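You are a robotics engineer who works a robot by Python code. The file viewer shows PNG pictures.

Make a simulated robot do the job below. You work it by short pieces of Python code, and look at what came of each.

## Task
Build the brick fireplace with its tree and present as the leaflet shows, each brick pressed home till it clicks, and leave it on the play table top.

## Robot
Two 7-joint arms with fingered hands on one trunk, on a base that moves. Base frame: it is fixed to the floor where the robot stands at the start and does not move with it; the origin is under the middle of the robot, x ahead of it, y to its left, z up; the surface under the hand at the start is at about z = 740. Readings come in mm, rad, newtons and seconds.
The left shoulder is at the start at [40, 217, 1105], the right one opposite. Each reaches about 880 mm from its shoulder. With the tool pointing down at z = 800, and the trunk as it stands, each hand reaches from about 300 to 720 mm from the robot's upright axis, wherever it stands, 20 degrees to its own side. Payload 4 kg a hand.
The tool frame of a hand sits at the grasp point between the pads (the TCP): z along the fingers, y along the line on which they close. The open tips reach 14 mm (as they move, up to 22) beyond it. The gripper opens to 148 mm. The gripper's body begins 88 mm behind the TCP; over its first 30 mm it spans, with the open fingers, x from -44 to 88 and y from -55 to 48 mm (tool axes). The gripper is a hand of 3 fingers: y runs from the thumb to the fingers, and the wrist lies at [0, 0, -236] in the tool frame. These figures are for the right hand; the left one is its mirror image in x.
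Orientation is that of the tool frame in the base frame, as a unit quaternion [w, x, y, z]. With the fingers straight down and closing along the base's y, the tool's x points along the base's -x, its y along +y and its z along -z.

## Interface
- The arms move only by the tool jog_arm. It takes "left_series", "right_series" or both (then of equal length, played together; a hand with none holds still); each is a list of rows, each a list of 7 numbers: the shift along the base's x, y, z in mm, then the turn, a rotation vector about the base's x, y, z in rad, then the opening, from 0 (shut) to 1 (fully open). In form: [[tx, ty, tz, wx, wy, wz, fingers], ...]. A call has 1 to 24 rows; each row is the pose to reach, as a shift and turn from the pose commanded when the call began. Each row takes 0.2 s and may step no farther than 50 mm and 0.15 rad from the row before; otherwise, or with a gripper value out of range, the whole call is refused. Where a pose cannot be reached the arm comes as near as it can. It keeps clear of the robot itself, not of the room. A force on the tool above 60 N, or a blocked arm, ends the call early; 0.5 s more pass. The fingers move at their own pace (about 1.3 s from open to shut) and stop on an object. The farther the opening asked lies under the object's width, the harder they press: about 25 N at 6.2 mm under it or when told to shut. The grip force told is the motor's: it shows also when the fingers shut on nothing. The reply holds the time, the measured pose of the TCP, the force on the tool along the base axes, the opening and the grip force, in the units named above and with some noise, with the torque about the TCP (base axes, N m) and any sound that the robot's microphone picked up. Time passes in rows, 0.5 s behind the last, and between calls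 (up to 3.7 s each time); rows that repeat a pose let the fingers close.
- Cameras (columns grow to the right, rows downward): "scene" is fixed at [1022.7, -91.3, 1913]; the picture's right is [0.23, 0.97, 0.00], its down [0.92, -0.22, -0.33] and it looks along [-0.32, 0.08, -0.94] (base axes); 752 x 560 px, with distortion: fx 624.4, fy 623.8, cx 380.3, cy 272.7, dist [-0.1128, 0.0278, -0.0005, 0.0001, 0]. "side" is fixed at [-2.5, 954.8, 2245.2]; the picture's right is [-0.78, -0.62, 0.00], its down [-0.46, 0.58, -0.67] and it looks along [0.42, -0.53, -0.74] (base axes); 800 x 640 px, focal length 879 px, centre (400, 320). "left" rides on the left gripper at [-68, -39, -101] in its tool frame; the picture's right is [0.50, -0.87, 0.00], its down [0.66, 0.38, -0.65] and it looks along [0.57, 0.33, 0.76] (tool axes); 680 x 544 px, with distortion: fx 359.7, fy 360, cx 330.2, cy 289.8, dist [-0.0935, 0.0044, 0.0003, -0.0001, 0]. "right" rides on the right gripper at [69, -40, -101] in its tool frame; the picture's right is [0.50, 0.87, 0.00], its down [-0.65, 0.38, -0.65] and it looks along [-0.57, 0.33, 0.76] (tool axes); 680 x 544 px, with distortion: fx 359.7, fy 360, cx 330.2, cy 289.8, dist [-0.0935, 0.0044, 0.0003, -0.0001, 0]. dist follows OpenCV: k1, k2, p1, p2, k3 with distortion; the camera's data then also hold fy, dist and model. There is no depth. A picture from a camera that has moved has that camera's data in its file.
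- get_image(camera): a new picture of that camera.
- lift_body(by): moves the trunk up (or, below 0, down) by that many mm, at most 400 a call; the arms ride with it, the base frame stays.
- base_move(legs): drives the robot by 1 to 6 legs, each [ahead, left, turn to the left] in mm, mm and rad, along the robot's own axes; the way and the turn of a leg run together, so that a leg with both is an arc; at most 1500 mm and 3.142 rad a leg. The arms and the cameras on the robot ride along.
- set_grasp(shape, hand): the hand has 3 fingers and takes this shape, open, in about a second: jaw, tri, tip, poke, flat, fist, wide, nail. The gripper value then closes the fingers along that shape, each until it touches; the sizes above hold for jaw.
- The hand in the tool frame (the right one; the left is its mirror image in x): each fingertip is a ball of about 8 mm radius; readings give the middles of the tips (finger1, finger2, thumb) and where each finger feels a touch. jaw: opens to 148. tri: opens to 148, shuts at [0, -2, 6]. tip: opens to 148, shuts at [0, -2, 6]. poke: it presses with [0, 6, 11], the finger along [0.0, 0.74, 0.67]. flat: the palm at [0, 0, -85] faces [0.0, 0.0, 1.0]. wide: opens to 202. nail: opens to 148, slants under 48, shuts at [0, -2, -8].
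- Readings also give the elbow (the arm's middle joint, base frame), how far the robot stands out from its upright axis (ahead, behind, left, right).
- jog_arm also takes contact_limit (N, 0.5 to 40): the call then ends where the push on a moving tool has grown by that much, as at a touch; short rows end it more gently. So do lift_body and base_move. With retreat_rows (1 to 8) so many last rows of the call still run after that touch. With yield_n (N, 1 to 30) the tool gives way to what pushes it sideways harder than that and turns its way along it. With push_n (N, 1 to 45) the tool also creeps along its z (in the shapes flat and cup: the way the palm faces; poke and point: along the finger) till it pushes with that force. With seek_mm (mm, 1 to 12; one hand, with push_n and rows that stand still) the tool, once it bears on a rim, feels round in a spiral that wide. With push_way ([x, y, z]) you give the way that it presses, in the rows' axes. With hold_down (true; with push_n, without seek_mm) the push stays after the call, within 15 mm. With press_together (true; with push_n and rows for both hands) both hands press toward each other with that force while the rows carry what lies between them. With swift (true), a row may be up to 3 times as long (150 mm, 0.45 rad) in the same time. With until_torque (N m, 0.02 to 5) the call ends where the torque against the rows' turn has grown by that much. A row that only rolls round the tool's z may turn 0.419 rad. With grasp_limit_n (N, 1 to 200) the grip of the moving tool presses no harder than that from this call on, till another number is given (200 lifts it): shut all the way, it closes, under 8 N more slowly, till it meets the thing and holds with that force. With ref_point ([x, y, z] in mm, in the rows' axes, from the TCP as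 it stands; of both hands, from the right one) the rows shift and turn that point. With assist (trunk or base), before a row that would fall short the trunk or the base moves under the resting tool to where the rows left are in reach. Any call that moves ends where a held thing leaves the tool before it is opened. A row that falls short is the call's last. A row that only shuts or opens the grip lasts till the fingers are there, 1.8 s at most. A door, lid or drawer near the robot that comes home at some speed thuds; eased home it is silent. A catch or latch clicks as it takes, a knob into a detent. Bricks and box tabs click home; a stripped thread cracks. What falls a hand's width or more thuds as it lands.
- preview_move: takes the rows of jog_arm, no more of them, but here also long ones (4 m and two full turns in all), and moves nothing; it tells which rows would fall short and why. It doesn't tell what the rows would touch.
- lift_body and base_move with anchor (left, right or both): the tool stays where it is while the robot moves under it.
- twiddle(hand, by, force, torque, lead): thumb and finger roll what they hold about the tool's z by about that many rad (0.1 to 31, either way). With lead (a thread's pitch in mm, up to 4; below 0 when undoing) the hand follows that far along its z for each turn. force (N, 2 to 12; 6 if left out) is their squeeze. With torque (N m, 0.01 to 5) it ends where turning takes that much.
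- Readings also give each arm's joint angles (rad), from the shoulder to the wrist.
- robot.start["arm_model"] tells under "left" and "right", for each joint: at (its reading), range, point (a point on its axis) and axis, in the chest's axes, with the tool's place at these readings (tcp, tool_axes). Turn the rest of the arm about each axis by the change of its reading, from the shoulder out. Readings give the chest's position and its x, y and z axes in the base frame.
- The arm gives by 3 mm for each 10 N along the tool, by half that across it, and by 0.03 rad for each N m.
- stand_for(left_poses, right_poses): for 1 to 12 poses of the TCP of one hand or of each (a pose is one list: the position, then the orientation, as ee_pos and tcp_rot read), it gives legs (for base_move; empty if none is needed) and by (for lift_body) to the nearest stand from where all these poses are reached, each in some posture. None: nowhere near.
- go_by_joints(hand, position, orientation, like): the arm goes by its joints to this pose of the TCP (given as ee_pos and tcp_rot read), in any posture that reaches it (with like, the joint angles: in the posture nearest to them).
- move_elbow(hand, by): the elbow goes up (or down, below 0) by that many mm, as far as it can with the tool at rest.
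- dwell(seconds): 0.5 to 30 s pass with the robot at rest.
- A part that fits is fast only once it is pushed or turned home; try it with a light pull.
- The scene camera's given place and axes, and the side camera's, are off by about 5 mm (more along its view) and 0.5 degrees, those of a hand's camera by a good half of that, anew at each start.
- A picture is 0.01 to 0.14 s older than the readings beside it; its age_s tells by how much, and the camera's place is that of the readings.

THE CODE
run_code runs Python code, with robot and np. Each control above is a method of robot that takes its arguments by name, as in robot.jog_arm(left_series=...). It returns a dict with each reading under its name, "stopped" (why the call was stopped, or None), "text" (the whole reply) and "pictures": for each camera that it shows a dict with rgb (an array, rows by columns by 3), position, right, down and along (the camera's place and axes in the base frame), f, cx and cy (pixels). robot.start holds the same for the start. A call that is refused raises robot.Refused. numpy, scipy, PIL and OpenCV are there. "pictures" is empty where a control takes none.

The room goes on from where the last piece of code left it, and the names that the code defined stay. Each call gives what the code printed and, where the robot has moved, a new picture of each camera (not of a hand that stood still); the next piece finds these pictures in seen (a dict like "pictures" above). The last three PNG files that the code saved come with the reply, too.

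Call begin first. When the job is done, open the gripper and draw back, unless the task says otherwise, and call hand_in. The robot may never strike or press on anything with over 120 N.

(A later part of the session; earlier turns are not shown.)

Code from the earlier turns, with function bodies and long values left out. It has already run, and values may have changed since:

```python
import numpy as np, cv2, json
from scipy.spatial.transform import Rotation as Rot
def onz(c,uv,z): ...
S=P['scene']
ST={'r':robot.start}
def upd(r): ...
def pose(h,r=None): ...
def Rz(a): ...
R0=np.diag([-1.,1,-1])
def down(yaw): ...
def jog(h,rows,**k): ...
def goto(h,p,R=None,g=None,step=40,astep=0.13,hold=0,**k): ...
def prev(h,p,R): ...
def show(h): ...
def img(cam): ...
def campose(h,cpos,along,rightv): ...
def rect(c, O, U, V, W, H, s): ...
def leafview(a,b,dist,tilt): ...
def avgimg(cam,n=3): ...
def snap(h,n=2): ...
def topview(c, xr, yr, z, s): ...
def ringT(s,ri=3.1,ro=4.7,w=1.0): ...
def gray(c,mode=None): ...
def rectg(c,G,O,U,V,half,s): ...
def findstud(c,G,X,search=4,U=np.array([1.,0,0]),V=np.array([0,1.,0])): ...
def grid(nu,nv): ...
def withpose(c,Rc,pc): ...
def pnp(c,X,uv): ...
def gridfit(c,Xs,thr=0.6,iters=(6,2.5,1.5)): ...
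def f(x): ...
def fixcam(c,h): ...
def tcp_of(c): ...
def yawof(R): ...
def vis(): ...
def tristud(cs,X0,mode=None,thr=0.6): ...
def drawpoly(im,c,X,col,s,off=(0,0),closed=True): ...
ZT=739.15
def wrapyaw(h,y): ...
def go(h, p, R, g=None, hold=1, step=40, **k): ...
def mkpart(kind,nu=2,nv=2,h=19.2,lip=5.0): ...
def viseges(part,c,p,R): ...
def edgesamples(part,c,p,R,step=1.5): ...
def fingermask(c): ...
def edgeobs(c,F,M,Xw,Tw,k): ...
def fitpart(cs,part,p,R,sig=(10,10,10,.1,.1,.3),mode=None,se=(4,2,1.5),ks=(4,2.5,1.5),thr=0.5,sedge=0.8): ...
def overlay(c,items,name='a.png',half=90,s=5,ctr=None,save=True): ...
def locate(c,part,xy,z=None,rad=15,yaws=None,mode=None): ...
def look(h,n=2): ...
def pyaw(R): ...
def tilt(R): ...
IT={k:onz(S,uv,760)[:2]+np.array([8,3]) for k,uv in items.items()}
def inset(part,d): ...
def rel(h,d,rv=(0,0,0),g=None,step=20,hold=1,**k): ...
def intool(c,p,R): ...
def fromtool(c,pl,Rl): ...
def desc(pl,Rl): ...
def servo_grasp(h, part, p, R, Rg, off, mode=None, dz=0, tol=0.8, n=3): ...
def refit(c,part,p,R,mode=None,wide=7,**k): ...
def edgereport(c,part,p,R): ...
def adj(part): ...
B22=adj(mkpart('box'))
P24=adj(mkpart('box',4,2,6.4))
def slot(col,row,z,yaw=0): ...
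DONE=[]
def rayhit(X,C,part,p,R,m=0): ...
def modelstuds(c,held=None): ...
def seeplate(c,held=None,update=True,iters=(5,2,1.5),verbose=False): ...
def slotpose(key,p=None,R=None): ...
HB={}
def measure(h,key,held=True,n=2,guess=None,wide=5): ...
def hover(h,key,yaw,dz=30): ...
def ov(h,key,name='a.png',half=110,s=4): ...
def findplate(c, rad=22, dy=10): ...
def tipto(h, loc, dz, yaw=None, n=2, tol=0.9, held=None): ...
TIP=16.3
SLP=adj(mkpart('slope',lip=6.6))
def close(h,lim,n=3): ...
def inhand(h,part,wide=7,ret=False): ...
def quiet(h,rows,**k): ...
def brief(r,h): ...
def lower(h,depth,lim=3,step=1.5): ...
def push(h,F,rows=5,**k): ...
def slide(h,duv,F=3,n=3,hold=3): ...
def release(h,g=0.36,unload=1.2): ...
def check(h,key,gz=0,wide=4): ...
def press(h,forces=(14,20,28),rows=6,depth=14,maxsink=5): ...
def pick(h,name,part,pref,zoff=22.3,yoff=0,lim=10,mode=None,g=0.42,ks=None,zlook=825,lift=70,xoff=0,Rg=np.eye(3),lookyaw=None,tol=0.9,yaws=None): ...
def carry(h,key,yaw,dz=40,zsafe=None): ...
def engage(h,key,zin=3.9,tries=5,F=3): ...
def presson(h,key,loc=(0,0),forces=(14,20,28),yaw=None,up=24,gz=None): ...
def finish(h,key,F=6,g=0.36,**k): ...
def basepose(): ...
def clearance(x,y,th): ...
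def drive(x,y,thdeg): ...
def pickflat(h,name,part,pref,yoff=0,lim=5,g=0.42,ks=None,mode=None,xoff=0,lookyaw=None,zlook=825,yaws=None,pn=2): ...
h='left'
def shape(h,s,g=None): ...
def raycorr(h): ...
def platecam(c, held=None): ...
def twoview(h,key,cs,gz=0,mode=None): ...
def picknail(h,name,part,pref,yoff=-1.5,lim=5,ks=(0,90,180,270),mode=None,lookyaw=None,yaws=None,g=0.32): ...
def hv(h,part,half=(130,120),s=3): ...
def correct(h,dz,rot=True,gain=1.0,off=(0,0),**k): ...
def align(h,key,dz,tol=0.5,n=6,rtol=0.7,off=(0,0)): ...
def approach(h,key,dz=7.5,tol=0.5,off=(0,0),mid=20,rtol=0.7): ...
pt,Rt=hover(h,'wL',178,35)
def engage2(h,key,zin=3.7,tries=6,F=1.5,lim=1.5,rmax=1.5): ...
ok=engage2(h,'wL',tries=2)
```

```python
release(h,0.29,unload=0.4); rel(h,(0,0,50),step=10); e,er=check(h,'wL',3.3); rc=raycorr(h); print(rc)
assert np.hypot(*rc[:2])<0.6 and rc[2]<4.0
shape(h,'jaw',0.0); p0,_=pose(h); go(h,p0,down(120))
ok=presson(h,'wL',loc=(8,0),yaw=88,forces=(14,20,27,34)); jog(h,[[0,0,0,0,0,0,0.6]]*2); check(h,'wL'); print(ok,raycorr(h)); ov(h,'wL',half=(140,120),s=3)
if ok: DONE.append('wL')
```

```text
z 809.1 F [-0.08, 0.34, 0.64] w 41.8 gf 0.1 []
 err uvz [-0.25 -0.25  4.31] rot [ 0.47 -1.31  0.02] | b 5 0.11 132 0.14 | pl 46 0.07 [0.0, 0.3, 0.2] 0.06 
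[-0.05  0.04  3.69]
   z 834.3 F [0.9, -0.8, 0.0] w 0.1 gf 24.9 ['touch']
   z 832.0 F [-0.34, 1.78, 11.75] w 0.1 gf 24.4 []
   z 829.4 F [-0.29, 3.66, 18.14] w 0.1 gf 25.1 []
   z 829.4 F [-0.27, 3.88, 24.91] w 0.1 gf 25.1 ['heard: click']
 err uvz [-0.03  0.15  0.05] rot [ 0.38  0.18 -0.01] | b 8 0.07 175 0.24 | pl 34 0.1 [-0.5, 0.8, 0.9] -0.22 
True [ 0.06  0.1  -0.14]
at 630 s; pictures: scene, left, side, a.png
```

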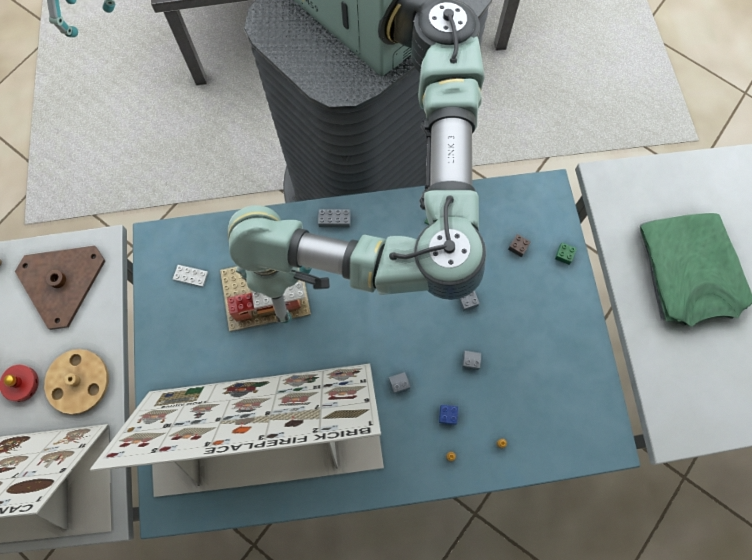

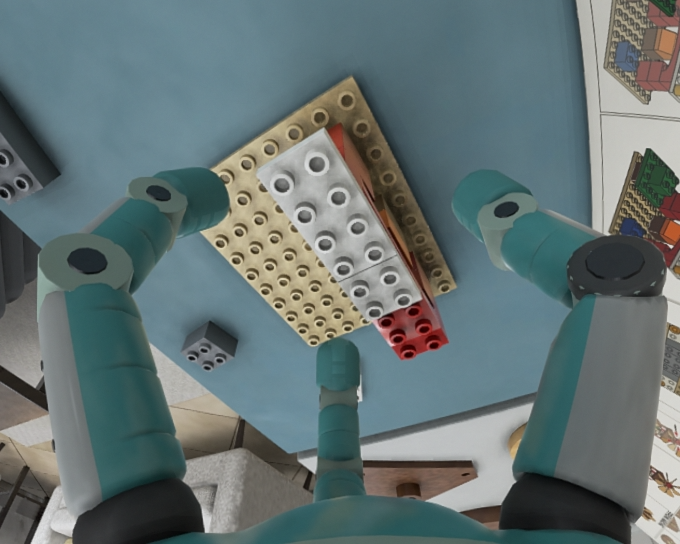

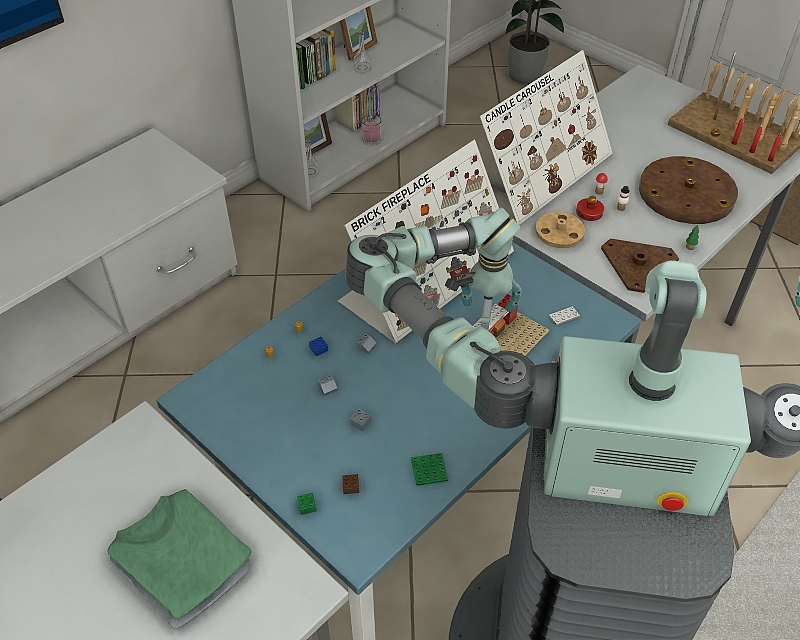

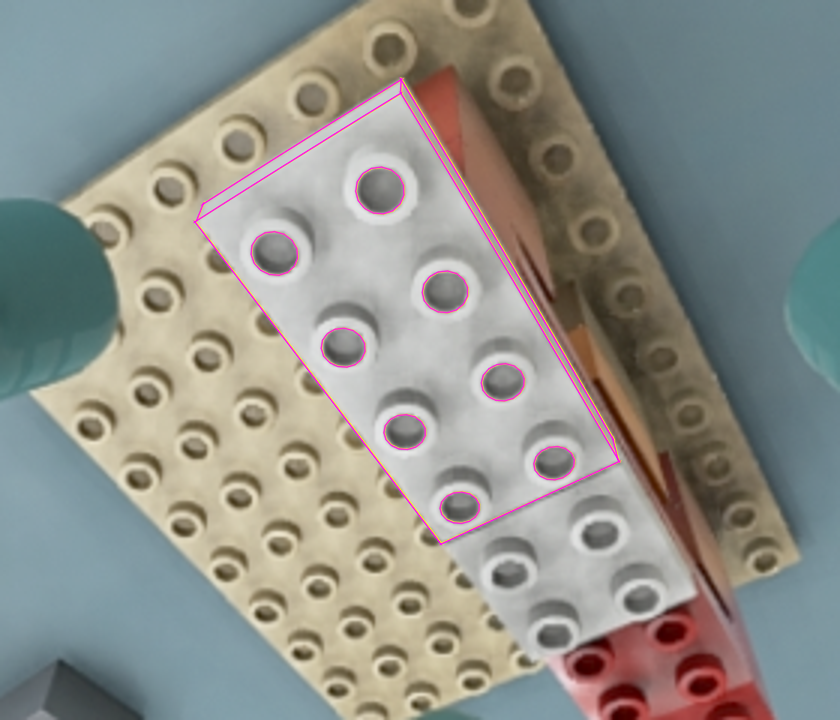

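```python
rel(h,(0,0,40),hold=0); IT['w24A']=np.array([556.,-362])
go(h,[556,-362,890],down(-20),hold=0)
picknail(h,'w24A',P24,-20,yoff=-17.5,ks=(90,270))
rel(h,(0,0,100),step=15,hold=0)
pt,Rt=hover(h,'wR',-2,35); r=go(h,pt,Rt,step=20); show(h)
approach(h,'wR',dz=8.5,off=(0.5,0),rtol=0.6); ov(h,'wR',half=(140,120),s=3)
```

```text
found [ 555.78 -362.38  739.01] 63.5 {'ns': 8, 'srms': 0.05, 'ne': 148, 'emed': 0.17, 'q': 0.67, 'sc': 0.42}
  servo [ -0.05   0.68 -49.92] [-0.19  0.06 -0.2 ] {'ns': 6, 'srms': 0.06, 'ne': 154, 'emed': 0.18, 'q': 0.69}
  servo [ 0.24 -0.31 -8.04] [-0.08  0.06 -0.17] {'ns': 7, 'srms': 0.06, 'ne': 113, 'emed': 0.13, 'q': 0.74}
  servo [ 0.08  0.09 -0.43] [-0.08 -0.03  0.4 ] {'ns': 8, 'srms': 0.08, 'ne': 124, 'emed': 0.14, 'q': 0.74}
   z 740.4 F [0.5, 0.6, -0.2] w 48.7 gf 0.2 ['touch']
   z 738.5 F [0.04, 0.45, 2.03] w 48.6 gf 0.0 []
  before in tool [-0.36 18.03  0.96] yaw 0.4 tilt [-0.16  0.16]
   z 739.8 F [-0.35, -0.38, 2.88] w 31.0 gf 0.2 []
   in tool [ 0.27 22.56  0.53] yaw -0.1 tilt [-0.18 -0.  ] {'ns': 8, 'srms': 0.06, 'ne': 114, 'emed': 0.21, 'q': 0.77}
   in tool [ 0.62 27.21  8.9 ] yaw 0.7 tilt [-0.18  0.08] {'ns': 7, 'srms': 0.09, 'ne': 86, 'emed': 0.19, 'q': 0.69}
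   in tool [ 0.8  29.07  9.17] yaw 0.9 tilt [0.13 0.1 ] {'ns': 5, 'srms': 0.07, 'ne': 59, 'emed': 0.15, 'q': 0.74}
   in tool [ 1.08 29.1   9.22] yaw 1.3 tilt [ 0.12 -0.03] {'ns': 5, 'srms': 0.03, 'ne': 62, 'emed': 0.13, 'q': 0.74}
   in tool [ 1.09 29.    9.12] yaw 1.5 tilt [0.09 0.02] {'ns': 5, 'srms': 0.05, 'ne': 59, 'emed': 0.1, 'q': 0.73}
5.9 [[-16.3, 10.3, -7.8], [17.1, 8.7, -8.7], [0.4, -3.0, -8.3]] [[-12.5, 7.9, -1.2], [12.0, 6.6, -1.0], [0.5, 2.2, -0.4]]
left pos [ 653.7 -300.7  847.4] yaw -2.06 z [-0.0, -0.006, -1.0] F [0.9, 0.2, -0.7] T [0.0, -0.02, 0.0] w 6.0 gf 4.9 J [1.691, 0.562, -1.873, 1.445, -1.925, 1.599, -0.175]
 err uvz [-0.13 -0.08 36.02] rot [ 1.28  2.99 -0.63] | b 5 0.05 67 0.18 | pl 7 0.14 [-0.2, -0.1, 0.3] 0.03 | in tool [ 0.39 29.2   7.86] yaw 0.7 tilt [-1.38 -3.39]
 err uvz [ 0.54  0.31 21.29] rot [ 0.44  0.57 -0.07] | b 5 0.06 67 0.22 | pl 10 0.12 [0.2, -1.2, -0.3] -0.01 | in tool [ 0.22 29.1   7.52] yaw 0.6 tilt [-1.64 -3.67]
 err uvz [ 0.81 -0.24  8.49] rot [ 0.24  0.06 -0.12] | b 5 0.07 69 0.25 | pl 14 0.07 [0.1, 0.1, 0.1] -0.1 | in tool [ 0.21 29.11  7.46] yaw 0.6 tilt [-1.67 -3.82]
at 671 s; pictures: scene, left, side, a.png
```

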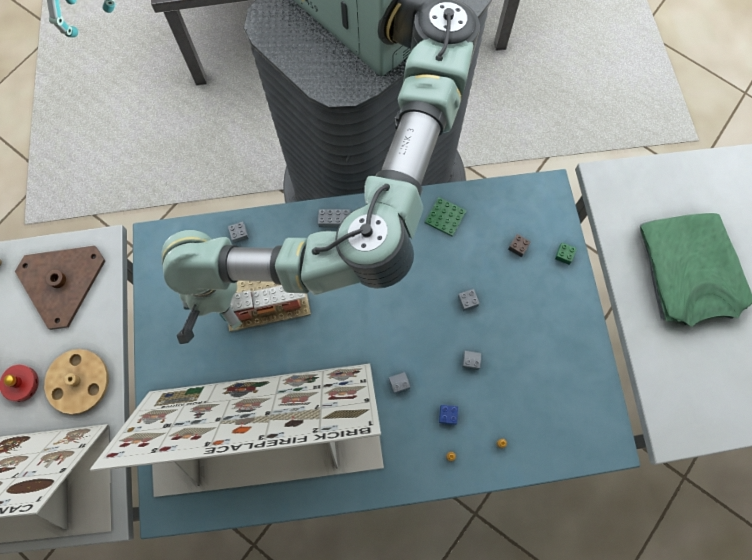

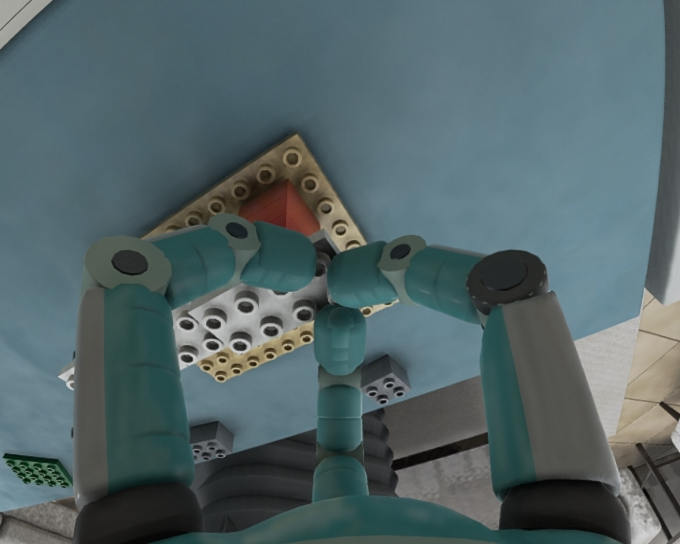

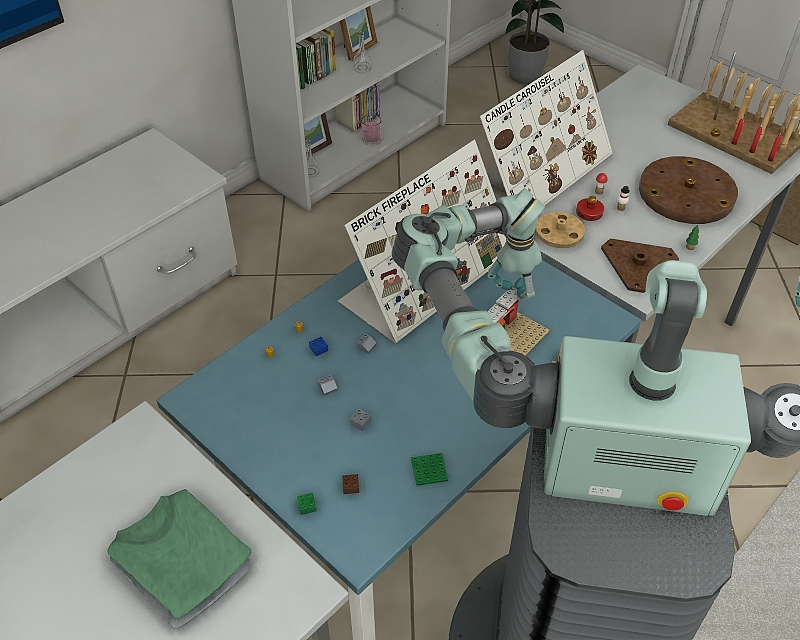

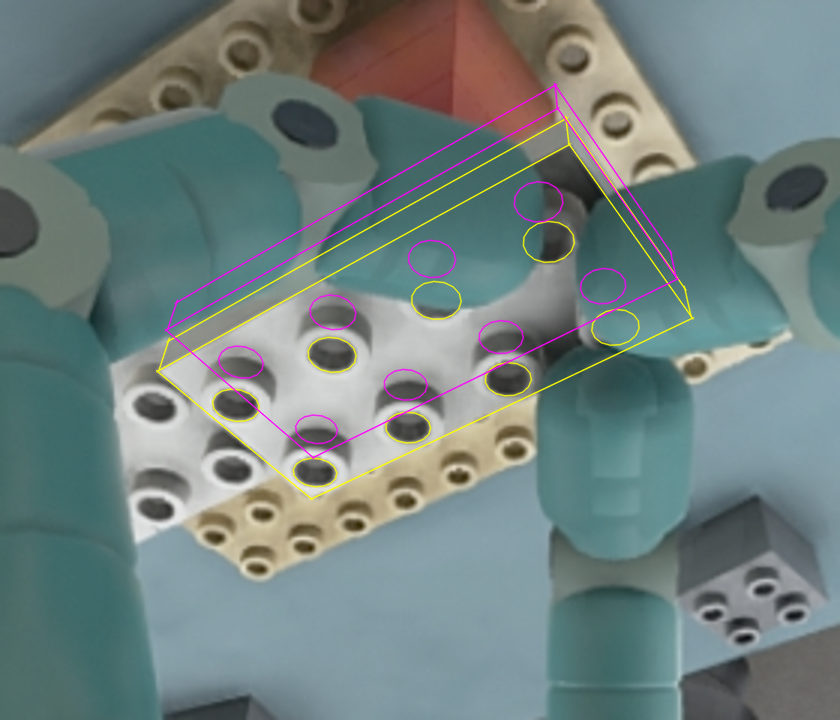

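```python
correct(h,6.0,off=(0.35,0)); measure(h,'wR')
correct(h,4.2,off=(0.1,0),rot=False); e,er=measure(h,'wR'); brief(ST['r'],h)
lower(h,2,1.0,0.5); e,er=measure(h,'wR'); print(raycorr(h)); ov(h,'wR',half=(140,120),s=3)
```

```text
err uvz [ 0.15 -0.39  6.15] rot [ 0.2  -0.61  0.34] | b 5 0.05 66 0.16 | pl 12 0.1 [-0.3, 0.4, 0.2] 0.11 | in tool [ 0.5  29.23  7.92] yaw 1.0 tilt [-1.67 -3.18]
 err uvz [0.45 0.42 4.02] rot [0.17 0.14 0.34] | b 5 0.07 71 0.22 | pl 14 0.09 [0.6, 0.3, -0.9] -0.0 | in tool [ 0.51 29.26  7.59] yaw 1.1 tilt [-1.56 -3.88]
   z 816.0 F [0.1, 0.7, 0.5] w 6.0 gf 4.9 []
   z 814.8 F [0.4, -0.4, 1.0] w 5.7 gf 4.7 ['touch']
 err uvz [-0.06  0.02  3.81] rot [0.47 2.65 0.07] | b 5 0.06 78 0.22 | pl 14 0.13 [0.5, 0.4, -0.5] 0.29 | in tool [ 0.56 29.42  6.56] yaw 1.2 tilt [-1.83 -6.38]
[-0.05  0.04  3.84]
at 673 s; pictures: scene, left, side, a.png
```

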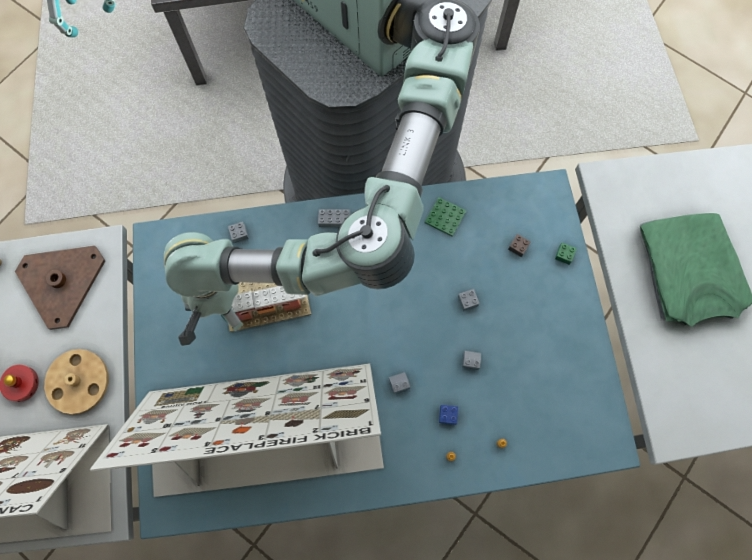

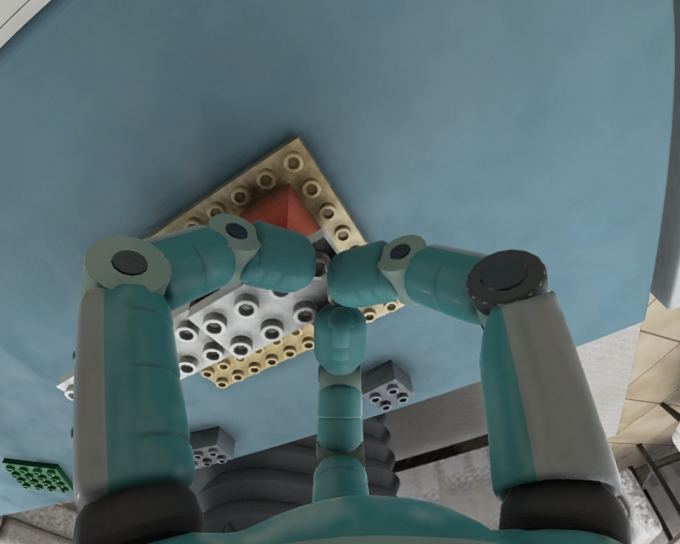

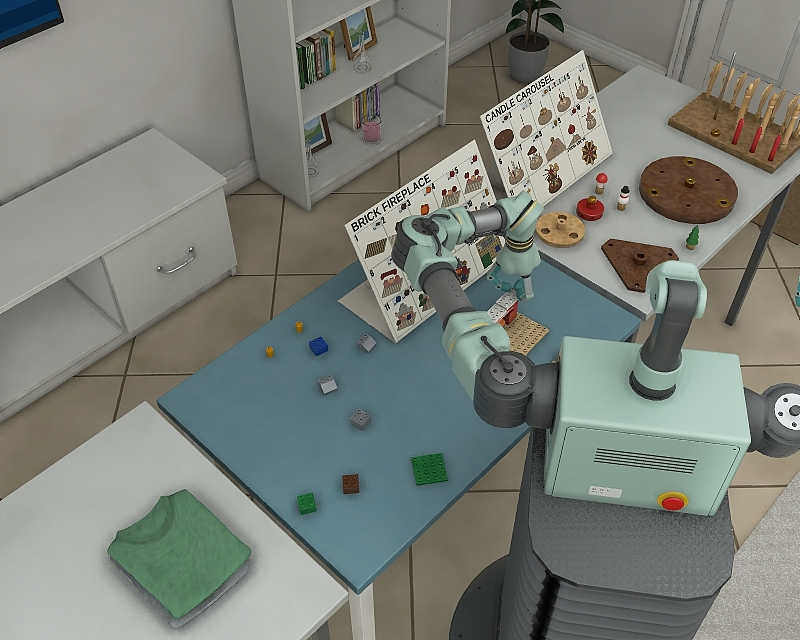

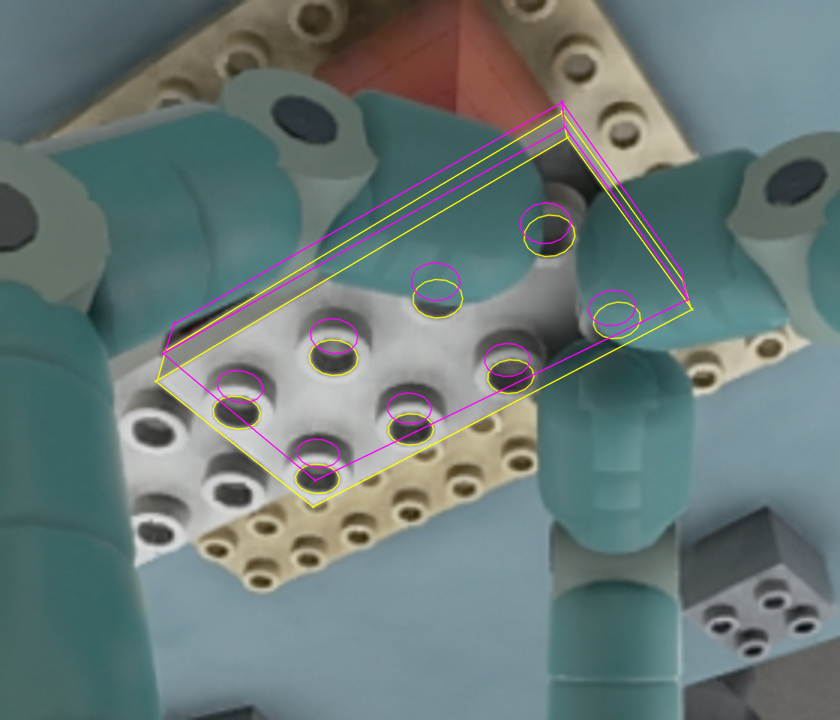

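```python
release(h,0.25,unload=0.8); rel(h,(0,0,45),step=10); e,er=check(h,'wR',3.3); rc=raycorr(h); print(rc)
assert np.hypot(*rc[:2])<0.6 and rc[2]<4.2
shape(h,'jaw',0.0); p0,_=pose(h); go(h,p0,down(-92))
ok=presson(h,'wR',loc=(-8,0),yaw=-92,forces=(14,20,27,34)); jog(h,[[0,0,0,0,0,0,0.6]]*2); check(h,'wR'); print(ok,raycorr(h)); ov(h,'wR',half=(140,120),s=3)
if ok: DONE.append('wR')
```

```text
z 815.4 F [0.31, -0.11, 0.1] w 38.6 gf 0.0 []
 err uvz [0.58 0.89 5.27] rot [0.97 1.55 0.24] | b 3 0.09 122 0.21 | pl 28 0.07 [-1.3, 0.6, -0.4] -0.16 
[-0.08  0.06  3.57]
   z 832.9 F [-0.1, -0.9, 1.0] w 0.0 gf 24.6 ['touch']
   z 831.9 F [0.38, 2.62, 11.71] w 0.0 gf 24.8 []
   z 828.6 F [0.64, 3.6, 16.65] w 0.0 gf 24.5 ['heard: click']
 err uvz [ 0.47 -0.24  0.76] rot [-0.12 -0.5  -0.28] | b 8 0.05 177 0.16 | pl 49 0.06 [0.3, 0.4, 0.3] 0.02 
True [ 0.02  0.04 -0.25]
at 696 s; pictures: scene, left, side, a.png
```

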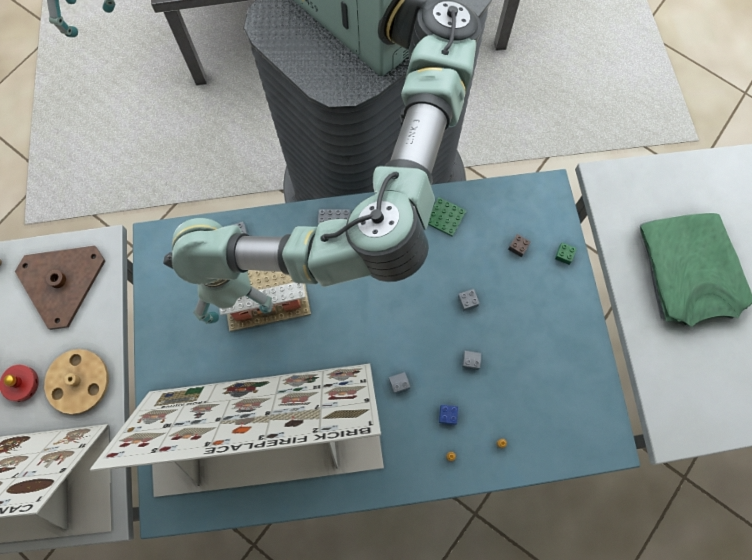

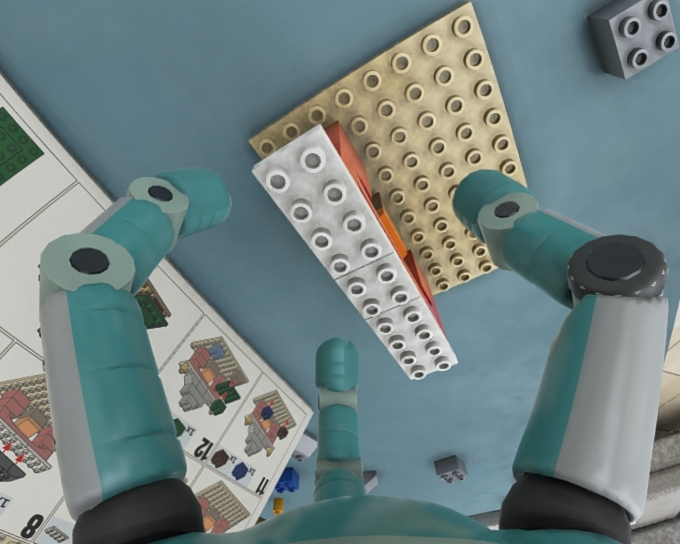

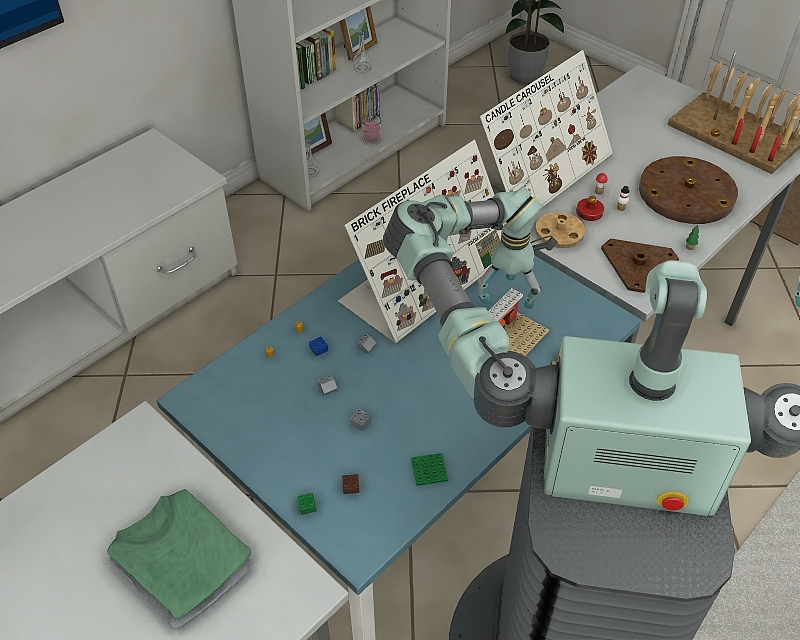

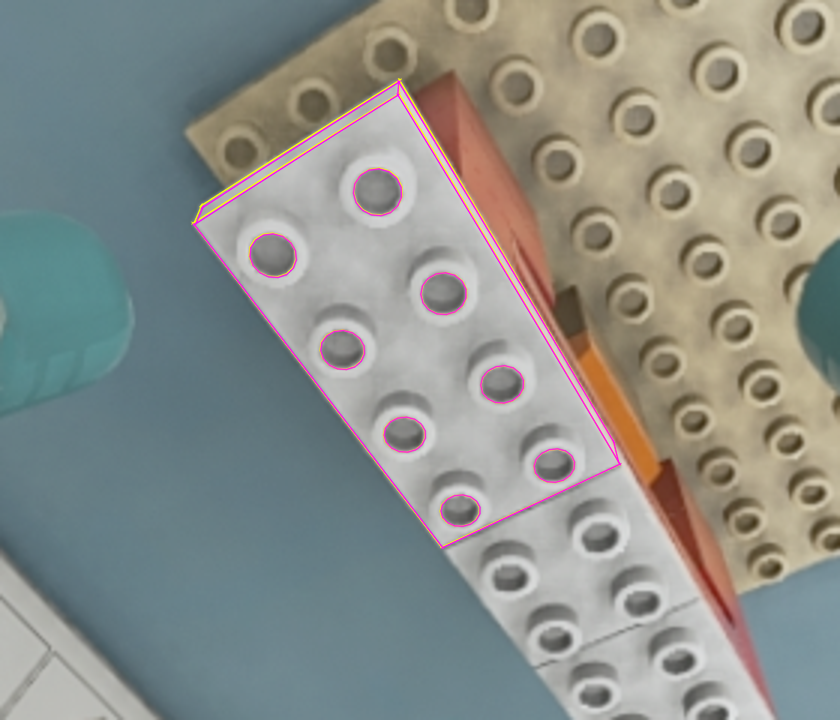

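```python
rel(h,(0,0,30),hold=0); go(h,[680,60,900],down(0),hold=0); IT['gB']=IT['gB']+[4,1]
pick(h,'gB',B22,20,yoff=-1.5,zoff=22.8)
carry(h,'gM',-92,dz=30); show(h); approach(h,'gM'); ov(h,'gM')
```

```text
found [732.81 160.49 739.69] 5.1 {'ns': 4, 'srms': 0.06, 'ne': 112, 'emed': 0.24, 'q': 0.67, 'sc': 0.44}
  servo [ -1.49  -0.31 -24.8 ] [0.09 0.1  0.23] {'ns': 4, 'srms': 0.05, 'ne': 120, 'emed': 0.17, 'q': 0.73}
  servo [-0.45 -0.26 -3.35] [ 0.07 -0.04  0.16] {'ns': 4, 'srms': 0.05, 'ne': 127, 'emed': 0.15, 'q': 0.75}
  servo [-0.11 -0.17 -0.32] [-0.03  0.04 -0.35] {'ns': 4, 'srms': 0.04, 'ne': 125, 'emed': 0.16, 'q': 0.75}
  before in tool [ 0.11  1.31 23.1 ] yaw -0.3 tilt [-0.07  0.29]
   closed w 31.1 gf 9.6 F [0.07, 0.19, 0.0] tips [[-19.6, 10.3, 5.3], [22.4, 12.2, 6.2], [0.3, -21.2, 4.7]] touch [[-13.8, 10.6, 6.0], [16.9, 12.0, 6.1], [-0.3, -15.3, 5.1]]
   in tool [ 1.25 -0.02 22.15] yaw -0.2 tilt [-1.03  1.39] {'ns': 4, 'srms': 0.05, 'ne': 70, 'emed': 0.12, 'q': 0.75}
   in tool [ 1.21  0.47 22.2 ] yaw -0.9 tilt [-0.83  1.25] {'ns': 4, 'srms': 0.07, 'ne': 78, 'emed': 0.15, 'q': 0.76}
left pos [ 656.4 -222.9  863.9] yaw -89.69 z [0.021, 0.018, -1.0] F [-0.6, 0.1, -0.1] T [0.01, -0.01, 0.01] w 29.5 gf 9.8 J [1.752, 0.747, -1.852, 1.754, -2.009, 1.703, -1.623]
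 err uvz [-0.58  2.27 31.9 ] rot [-0.01  0.86  0.44] | b 4 0.07 78 0.17 | pl 51 0.1 [0.6, 0.3, 0.1] 0.0 | in tool [ 1.29  1.33 22.49] yaw -0.5 tilt [-0.18  1.41]
 err uvz [ 1.12 -0.83 20.5 ] rot [ 0.22 -0.34  0.03] | b 4 0.05 86 0.18 | pl 53 0.1 [1.3, -0.2, -0.1] -0.08 | in tool [ 1.23  1.31 22.43] yaw -0.4 tilt [-0.2   1.43]
 err uvz [0.8  0.15 6.71] rot [ 0.06 -0.07  0.06] | b 4 0.07 80 0.21 | pl 47 0.11 [-1.9, -0.0, -0.3] -0.07 | in tool [ 1.29  1.24 22.34] yaw -0.4 tilt [0.02 1.54]
 err uvz [-0.37 -0.28  8.05] rot [ 0.74 -0.07 -0.09] | b 4 0.06 80 0.19 | pl 49 0.1 [-0.5, -0.2, 0.0] 0.1 | in tool [ 1.33  1.39 22.57] yaw -0.5 tilt [0.06 0.88]
 err uvz [0.21 0.18 7.38] rot [ 0.18  0.01 -0.06] | b 4 0.08 77 0.21 | pl 49 0.09 [0.9, -0.2, -0.3] 0.0 | in tool [ 1.32  1.39 22.56] yaw -0.5 tilt [0.03 0.86]
at 715 s; pictures: scene, left, side, a.png
```

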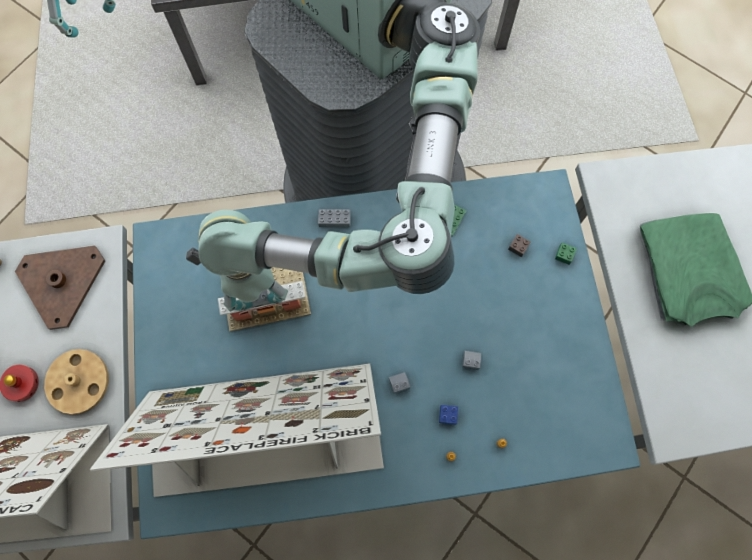

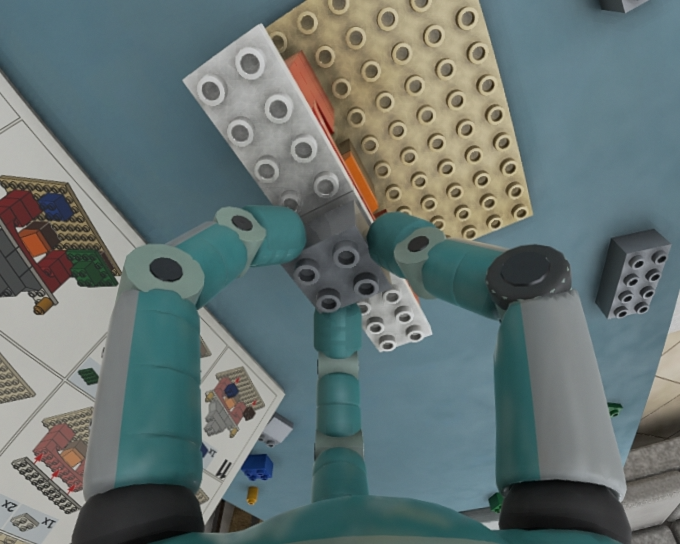

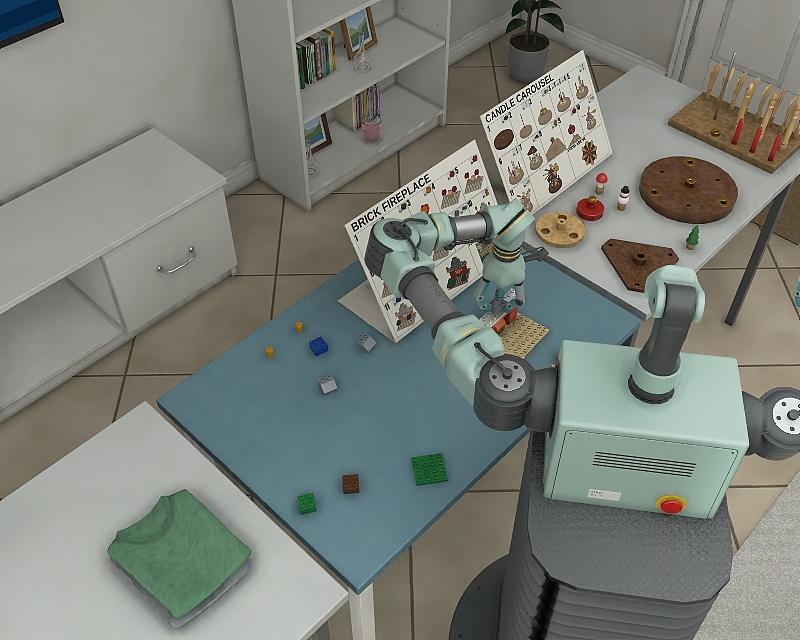

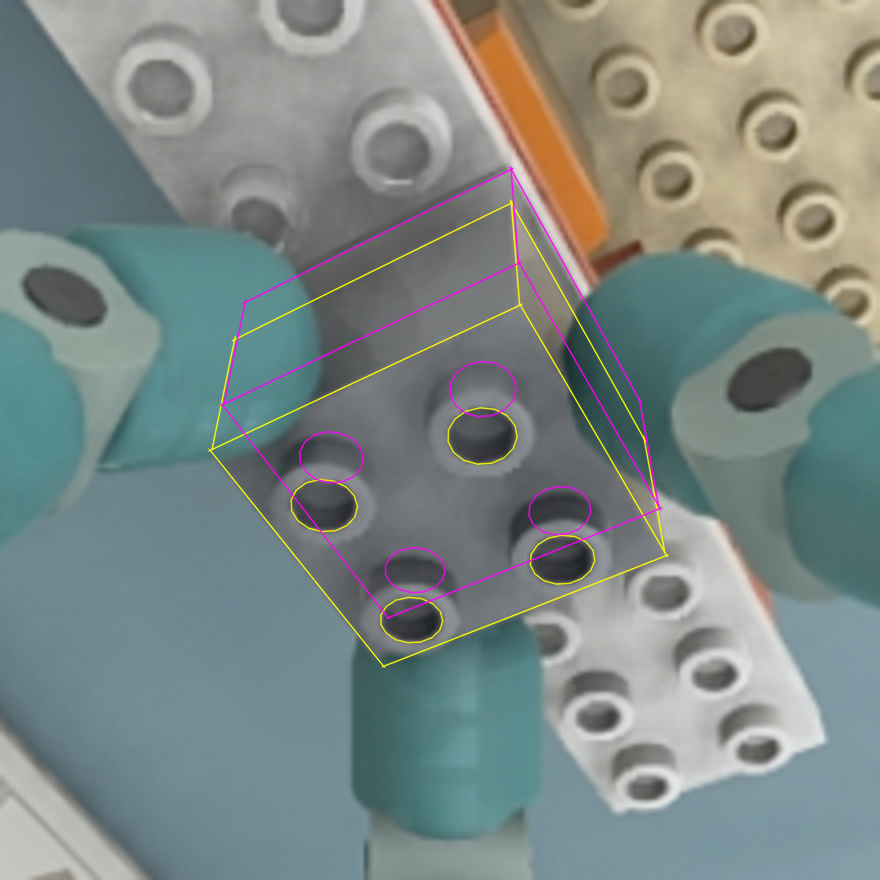

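```python
ok=engage(h,'gM'); print('engaged',ok)
if ok: ok=finish(h,'gM'); print(raycorr(h))
if ok:
    rel(h,(0,0,30),hold=0); go(h,[700,90,900],down(0),hold=0); IT['slA']=IT['slA']+[4,1]; IT['slB']=IT['slB']+[4,1]
    go(h,[830,110,835],down(20),g=0.7); c=look(h); its=[]
    for nm in ('slA','slB'):
        p,R,info=locate(c,SLP,IT[nm],yaws=np.arange(0,360,2),rad=10); print(nm,p,pyaw(R),info); its.append((SLP,p,R))
    overlay(c,its,half=(250,150),s=2,ctr=(380,180))
```

```text
z 834.4 F [-0.3, -1.3, -1.7] w 29.1 gf 10.1 ['touch']
 err uvz [ 0.27 -0.17  3.61] rot [-0.15 -0.27 -0.07] | b 4 0.09 81 0.25 | pl 49 0.1 [0.4, 1.0, -1.0] 0.07 | in tool [ 1.07  1.3  22.35] yaw -0.4 tilt [-0.26  1.2 ]
engaged True
   z 834.2 F [0.3, 1.05, 4.56] w 29.8 gf 10.1 []
   z 832.8 F [0.06, 0.3, 1.1] w 53.4 gf 0.1 []
 err uvz [ 0.37 -0.14  3.35] rot [ 0.18  0.45 -0.04] | b 4 0.08 130 0.15 | pl 51 0.1 [-0.3, 0.6, -0.6] -0.03 
   z 852.1 F [-0.1, -0.1, 0.1] w 0.1 gf 25.3 ['touch']
   z 847.8 F [0.18, 0.23, 10.23] w 0.1 gf 25.1 []
   z 847.5 F [0.47, 2.36, 19.13] w 0.1 gf 25.1 []
   z 848.3 F [0.7, 5.04, 26.26] w 0.1 gf 24.7 ['heard: click']
 err uvz [0.46 0.02 0.41] rot [ 0.49 -0.46 -0.16] | b 4 0.04 136 0.14 | pl 49 0.09 [-0.8, -0.0, -0.6] -0.06 
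CLICK gM
[ 0.11  0.2  -0.33]
slA [847.48 134.12 739.46] -112.62996138364576 {'ns': 2, 'srms': 0.05, 'ne': 138, 'emed': 0.11, 'q': 0.64, 'sc': 0.41}
slB [858.2   -8.2  740.06] -84.85302038276578 {'ns': 2, 'srms': 0.04, 'ne': 153, 'emed': 0.13, 'q': 0.75, 'sc': 0.55}
at 738 s; pictures: scene, left, side, a.png
```

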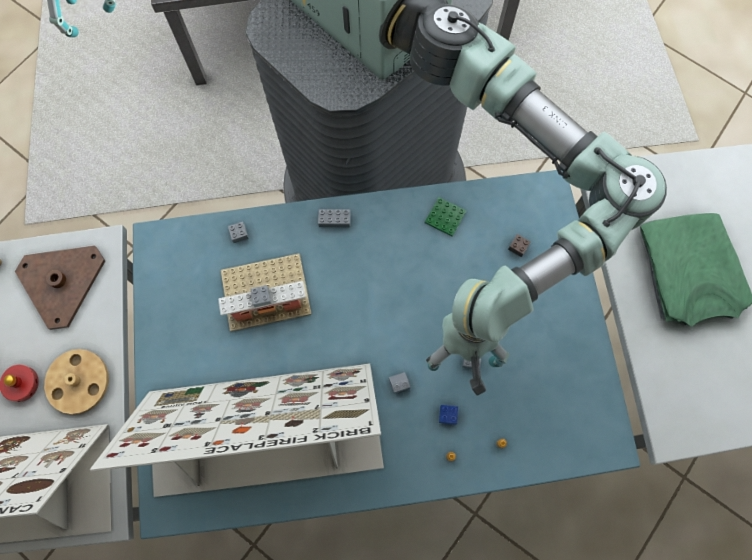

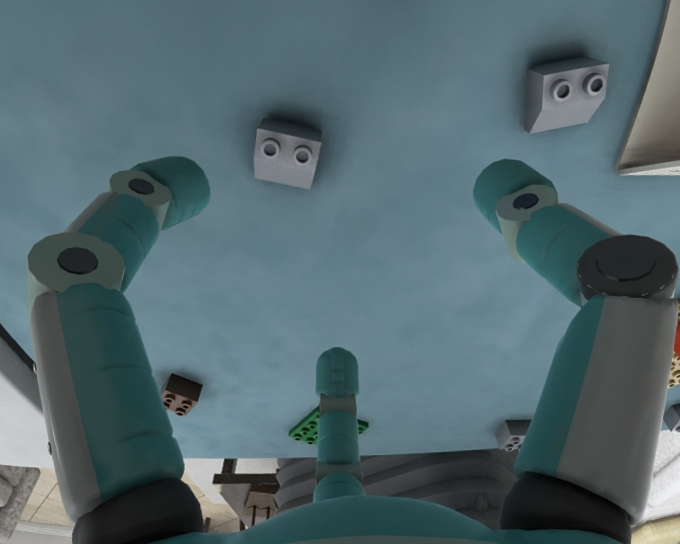

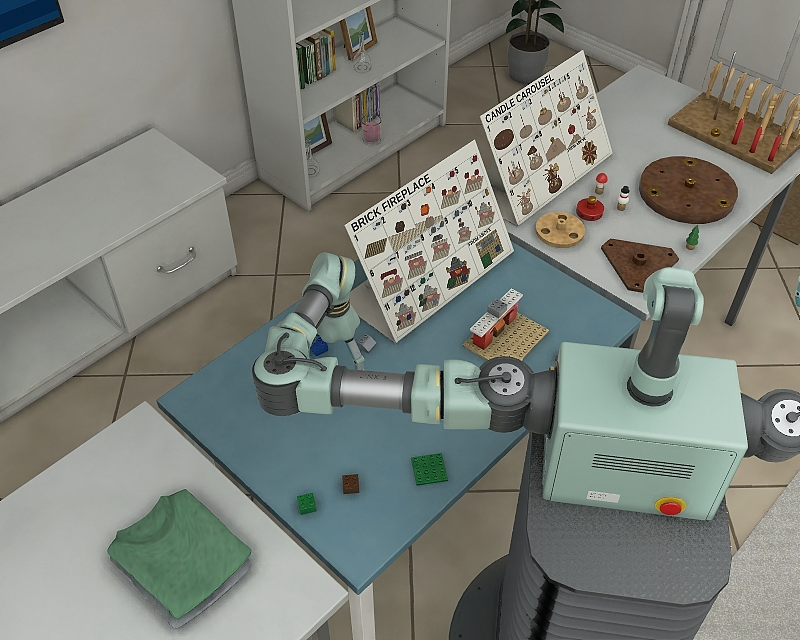

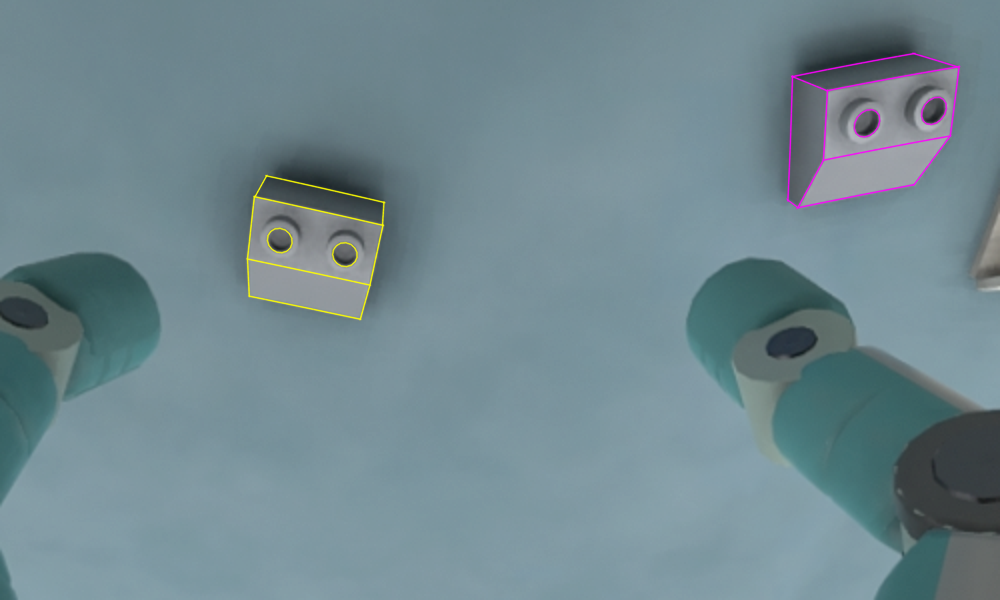

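```python
show(h); pA,RA=its[0][1:]; pB,RB=its[1][1:]; IT['slA']=pA[:2]; IT['slB']=pB[:2]
print(prev(h,pA+[0,0,50],down(pyaw(RA)))[:500])
# leaflet's left edge and its foot, seen in this picture and the scene picture
print(onz(c,(618,166),ZT+3),onz(c,(668,0),ZT+3),onz(c,(619,175),757))
print(onz(S,(383,468),742),onz(S,(370,364),750))
```

```text
left pos [831.9 109.6 833.9] yaw 20.15 z [-0.003, 0.004, -1.0] F [-0.6, 1.4, 0.1] T [0.01, -0.01, 0.01] w 102.1 gf 0.0 J [1.752, 1.702, -1.82, 1.895, -2.196, 1.822, -0.541]
every row is in reach
left fingertips at the last pose, as now bent (base frame): [[855.0, 74.0, 783.0], [895.0, 168.0, 783.0], [793.0, 156.0, 783.0]]
[814.05 -55.15 742.15] [900.72 -61.78 742.15] [816.07 -45.61 757.  ]
[989.89 -78.53 742.  ] [799.66 -58.46 750.  ]
at 738 s; pictures: scene, side
```

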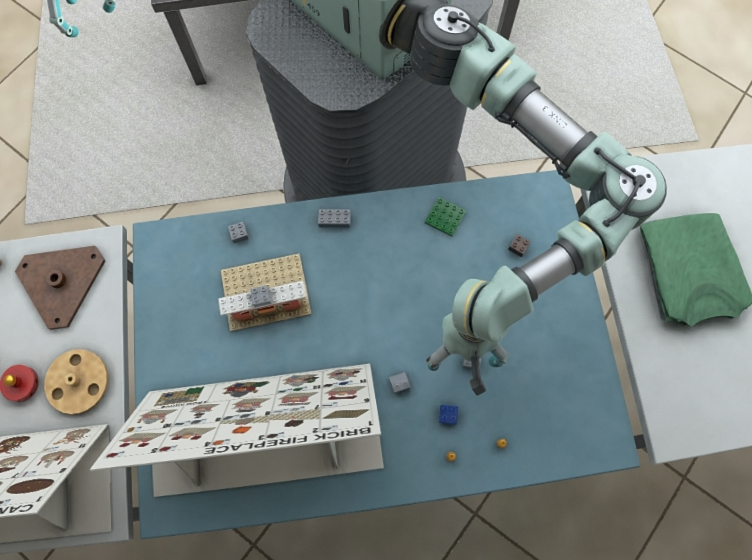

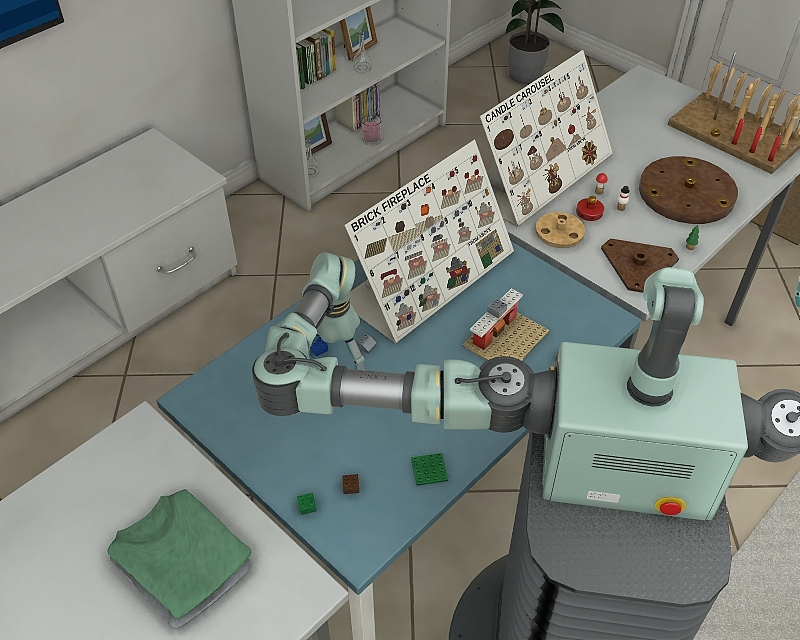

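```python
def pickslope(h,name,yaw,lim=8):
    go(h,[*IT[name],820],down(yaw),g=0.5); c=look(h)
    p,R,info=locate(c,SLP,IT[name],yaws=yaw+np.arange(-30,30,2),rad=10); print('found',p,pyaw(R),info); assert info['sc']>.25
    r=go(h,p+[0,0,45],down(pyaw(R)),g=0.4); assert not r['stopped']
    p,R=servo_grasp(h,SLP,p,R,down(0),(0,-2,TIP+5),n=1); p,R=servo_grasp(h,SLP,p,R,down(0),(0,-2,TIP+2),tol=0.8,n=4)
    lower(h,5,1.5,0.8)
    c=look(h); p,R,info=fitpart(c,SLP,p,R,sig=(10,10,10,.003,.003,.3)); pl,Rl=intool(c,p,R); print(desc(pl,Rl))
    HB[h]=dict(pl=pl,Rl=Rl,mode=None); close(h,lim); inhand(h,SLP)
    rel(h,(0,0,8),step=4); inhand(h,SLP)
    for i in range(4):
        z0=HB[h]['pl'].copy(); t0=tilt(HB[h]['Rl']); upd(robot.dwell(seconds=4)); inhand(h,SLP)
        if np.abs(HB[h]['pl']-z0).max()<0.25 and np.abs(tilt(HB[h]['Rl'])-t0).max()<.5: break
    r=ST['r']; print(r[h+'_grip_width'],r[h+'_fingertips'],r.get(h+'_touch'))
pickslope(h,'slA',-112.6); show(h); hv(h,SLP,half=90,s=4)
```

```text
found [847.28 134.83 738.71] -112.5974800712254 {'ns': 2, 'srms': 0.12, 'ne': 146, 'emed': 0.24, 'q': 0.8, 'sc': 0.62}
  servo [ -1.55   1.49 -24.62] [-0.1   0.27  0.51] {'ns': 2, 'srms': 0.13, 'ne': 132, 'emed': 0.26, 'q': 0.8}
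  servo [-0.83  1.26 -2.43] [ 0.36  0.04 -0.23] {'ns': 2, 'srms': 0.12, 'ne': 129, 'emed': 0.28, 'q': 0.83}
  servo [-0.03 -0.12 -0.58] [-0.12  0.08 -0.31] {'ns': 2, 'srms': 0.11, 'ne': 130, 'emed': 0.26, 'q': 0.84}
   z 755.7 F [0.1, -0.8, 0.0] w 59.6 gf 0.0 ['touch']
in tool [-0.11  2.63 16.78] yaw -0.3 tilt [ 0.11 -0.31]
   closed w 28.8 gf 7.9 F [-0.03, 0.2, 0.63] tips [[-22.5, 11.4, 5.3], [20.6, 11.2, 6.9], [-0.1, -16.3, 5.2]] touch [[-16.2, 10.9, 7.1], [15.1, 11.5, 5.6], [-0.3, -11.3, 8.9]]
   in tool [-0.08  3.63 16.33] yaw -0.0 tilt [ 0.32 -2.97] {'ns': 2, 'srms': 0.09, 'ne': 94, 'emed': 0.21, 'q': 0.84}
   in tool [-0.73  3.52 16.27] yaw 0.1 tilt [-0.04 -6.52] {'ns': 2, 'srms': 0.05, 'ne': 99, 'emed': 0.14, 'q': 0.84}
   in tool [-0.61  3.96 16.42] yaw 0.6 tilt [-0.04 -7.3 ] {'ns': 2, 'srms': 0.04, 'ne': 100, 'emed': 0.15, 'q': 0.85}
   in tool [-0.52  3.8  16.39] yaw 0.6 tilt [-0.06 -6.44] {'ns': 2, 'srms': 0.05, 'ne': 100, 'emed': 0.19, 'q': 0.85}
   in tool [-0.51  3.8  16.39] yaw 0.6 tilt [-0.04 -6.43] {'ns': 2, 'srms': 0.05, 'ne': 100, 'emed': 0.17, 'q': 0.85}
28.2 [[-22.2, 12.2, 4.8], [20.6, 11.2, 6.9], [-0.3, -15.0, 4.7]] [[-16.5, 12.1, 6.1], [15.8, 11.6, 6.7], [-0.3, -11.4, 9.7]]
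left pos [844.7 134.5 763.6] yaw -112.33 z [-0.001, 0.002, -1.0] F [-0.6, -0.1, -1.4] T [0.02, -0.02, 0.03] w 28.2 gf 7.8 J [1.45, 1.7, -1.778, 1.81, -2.07, 1.475, -2.787]
at 762 s; pictures: scene, left, side, a.png
```

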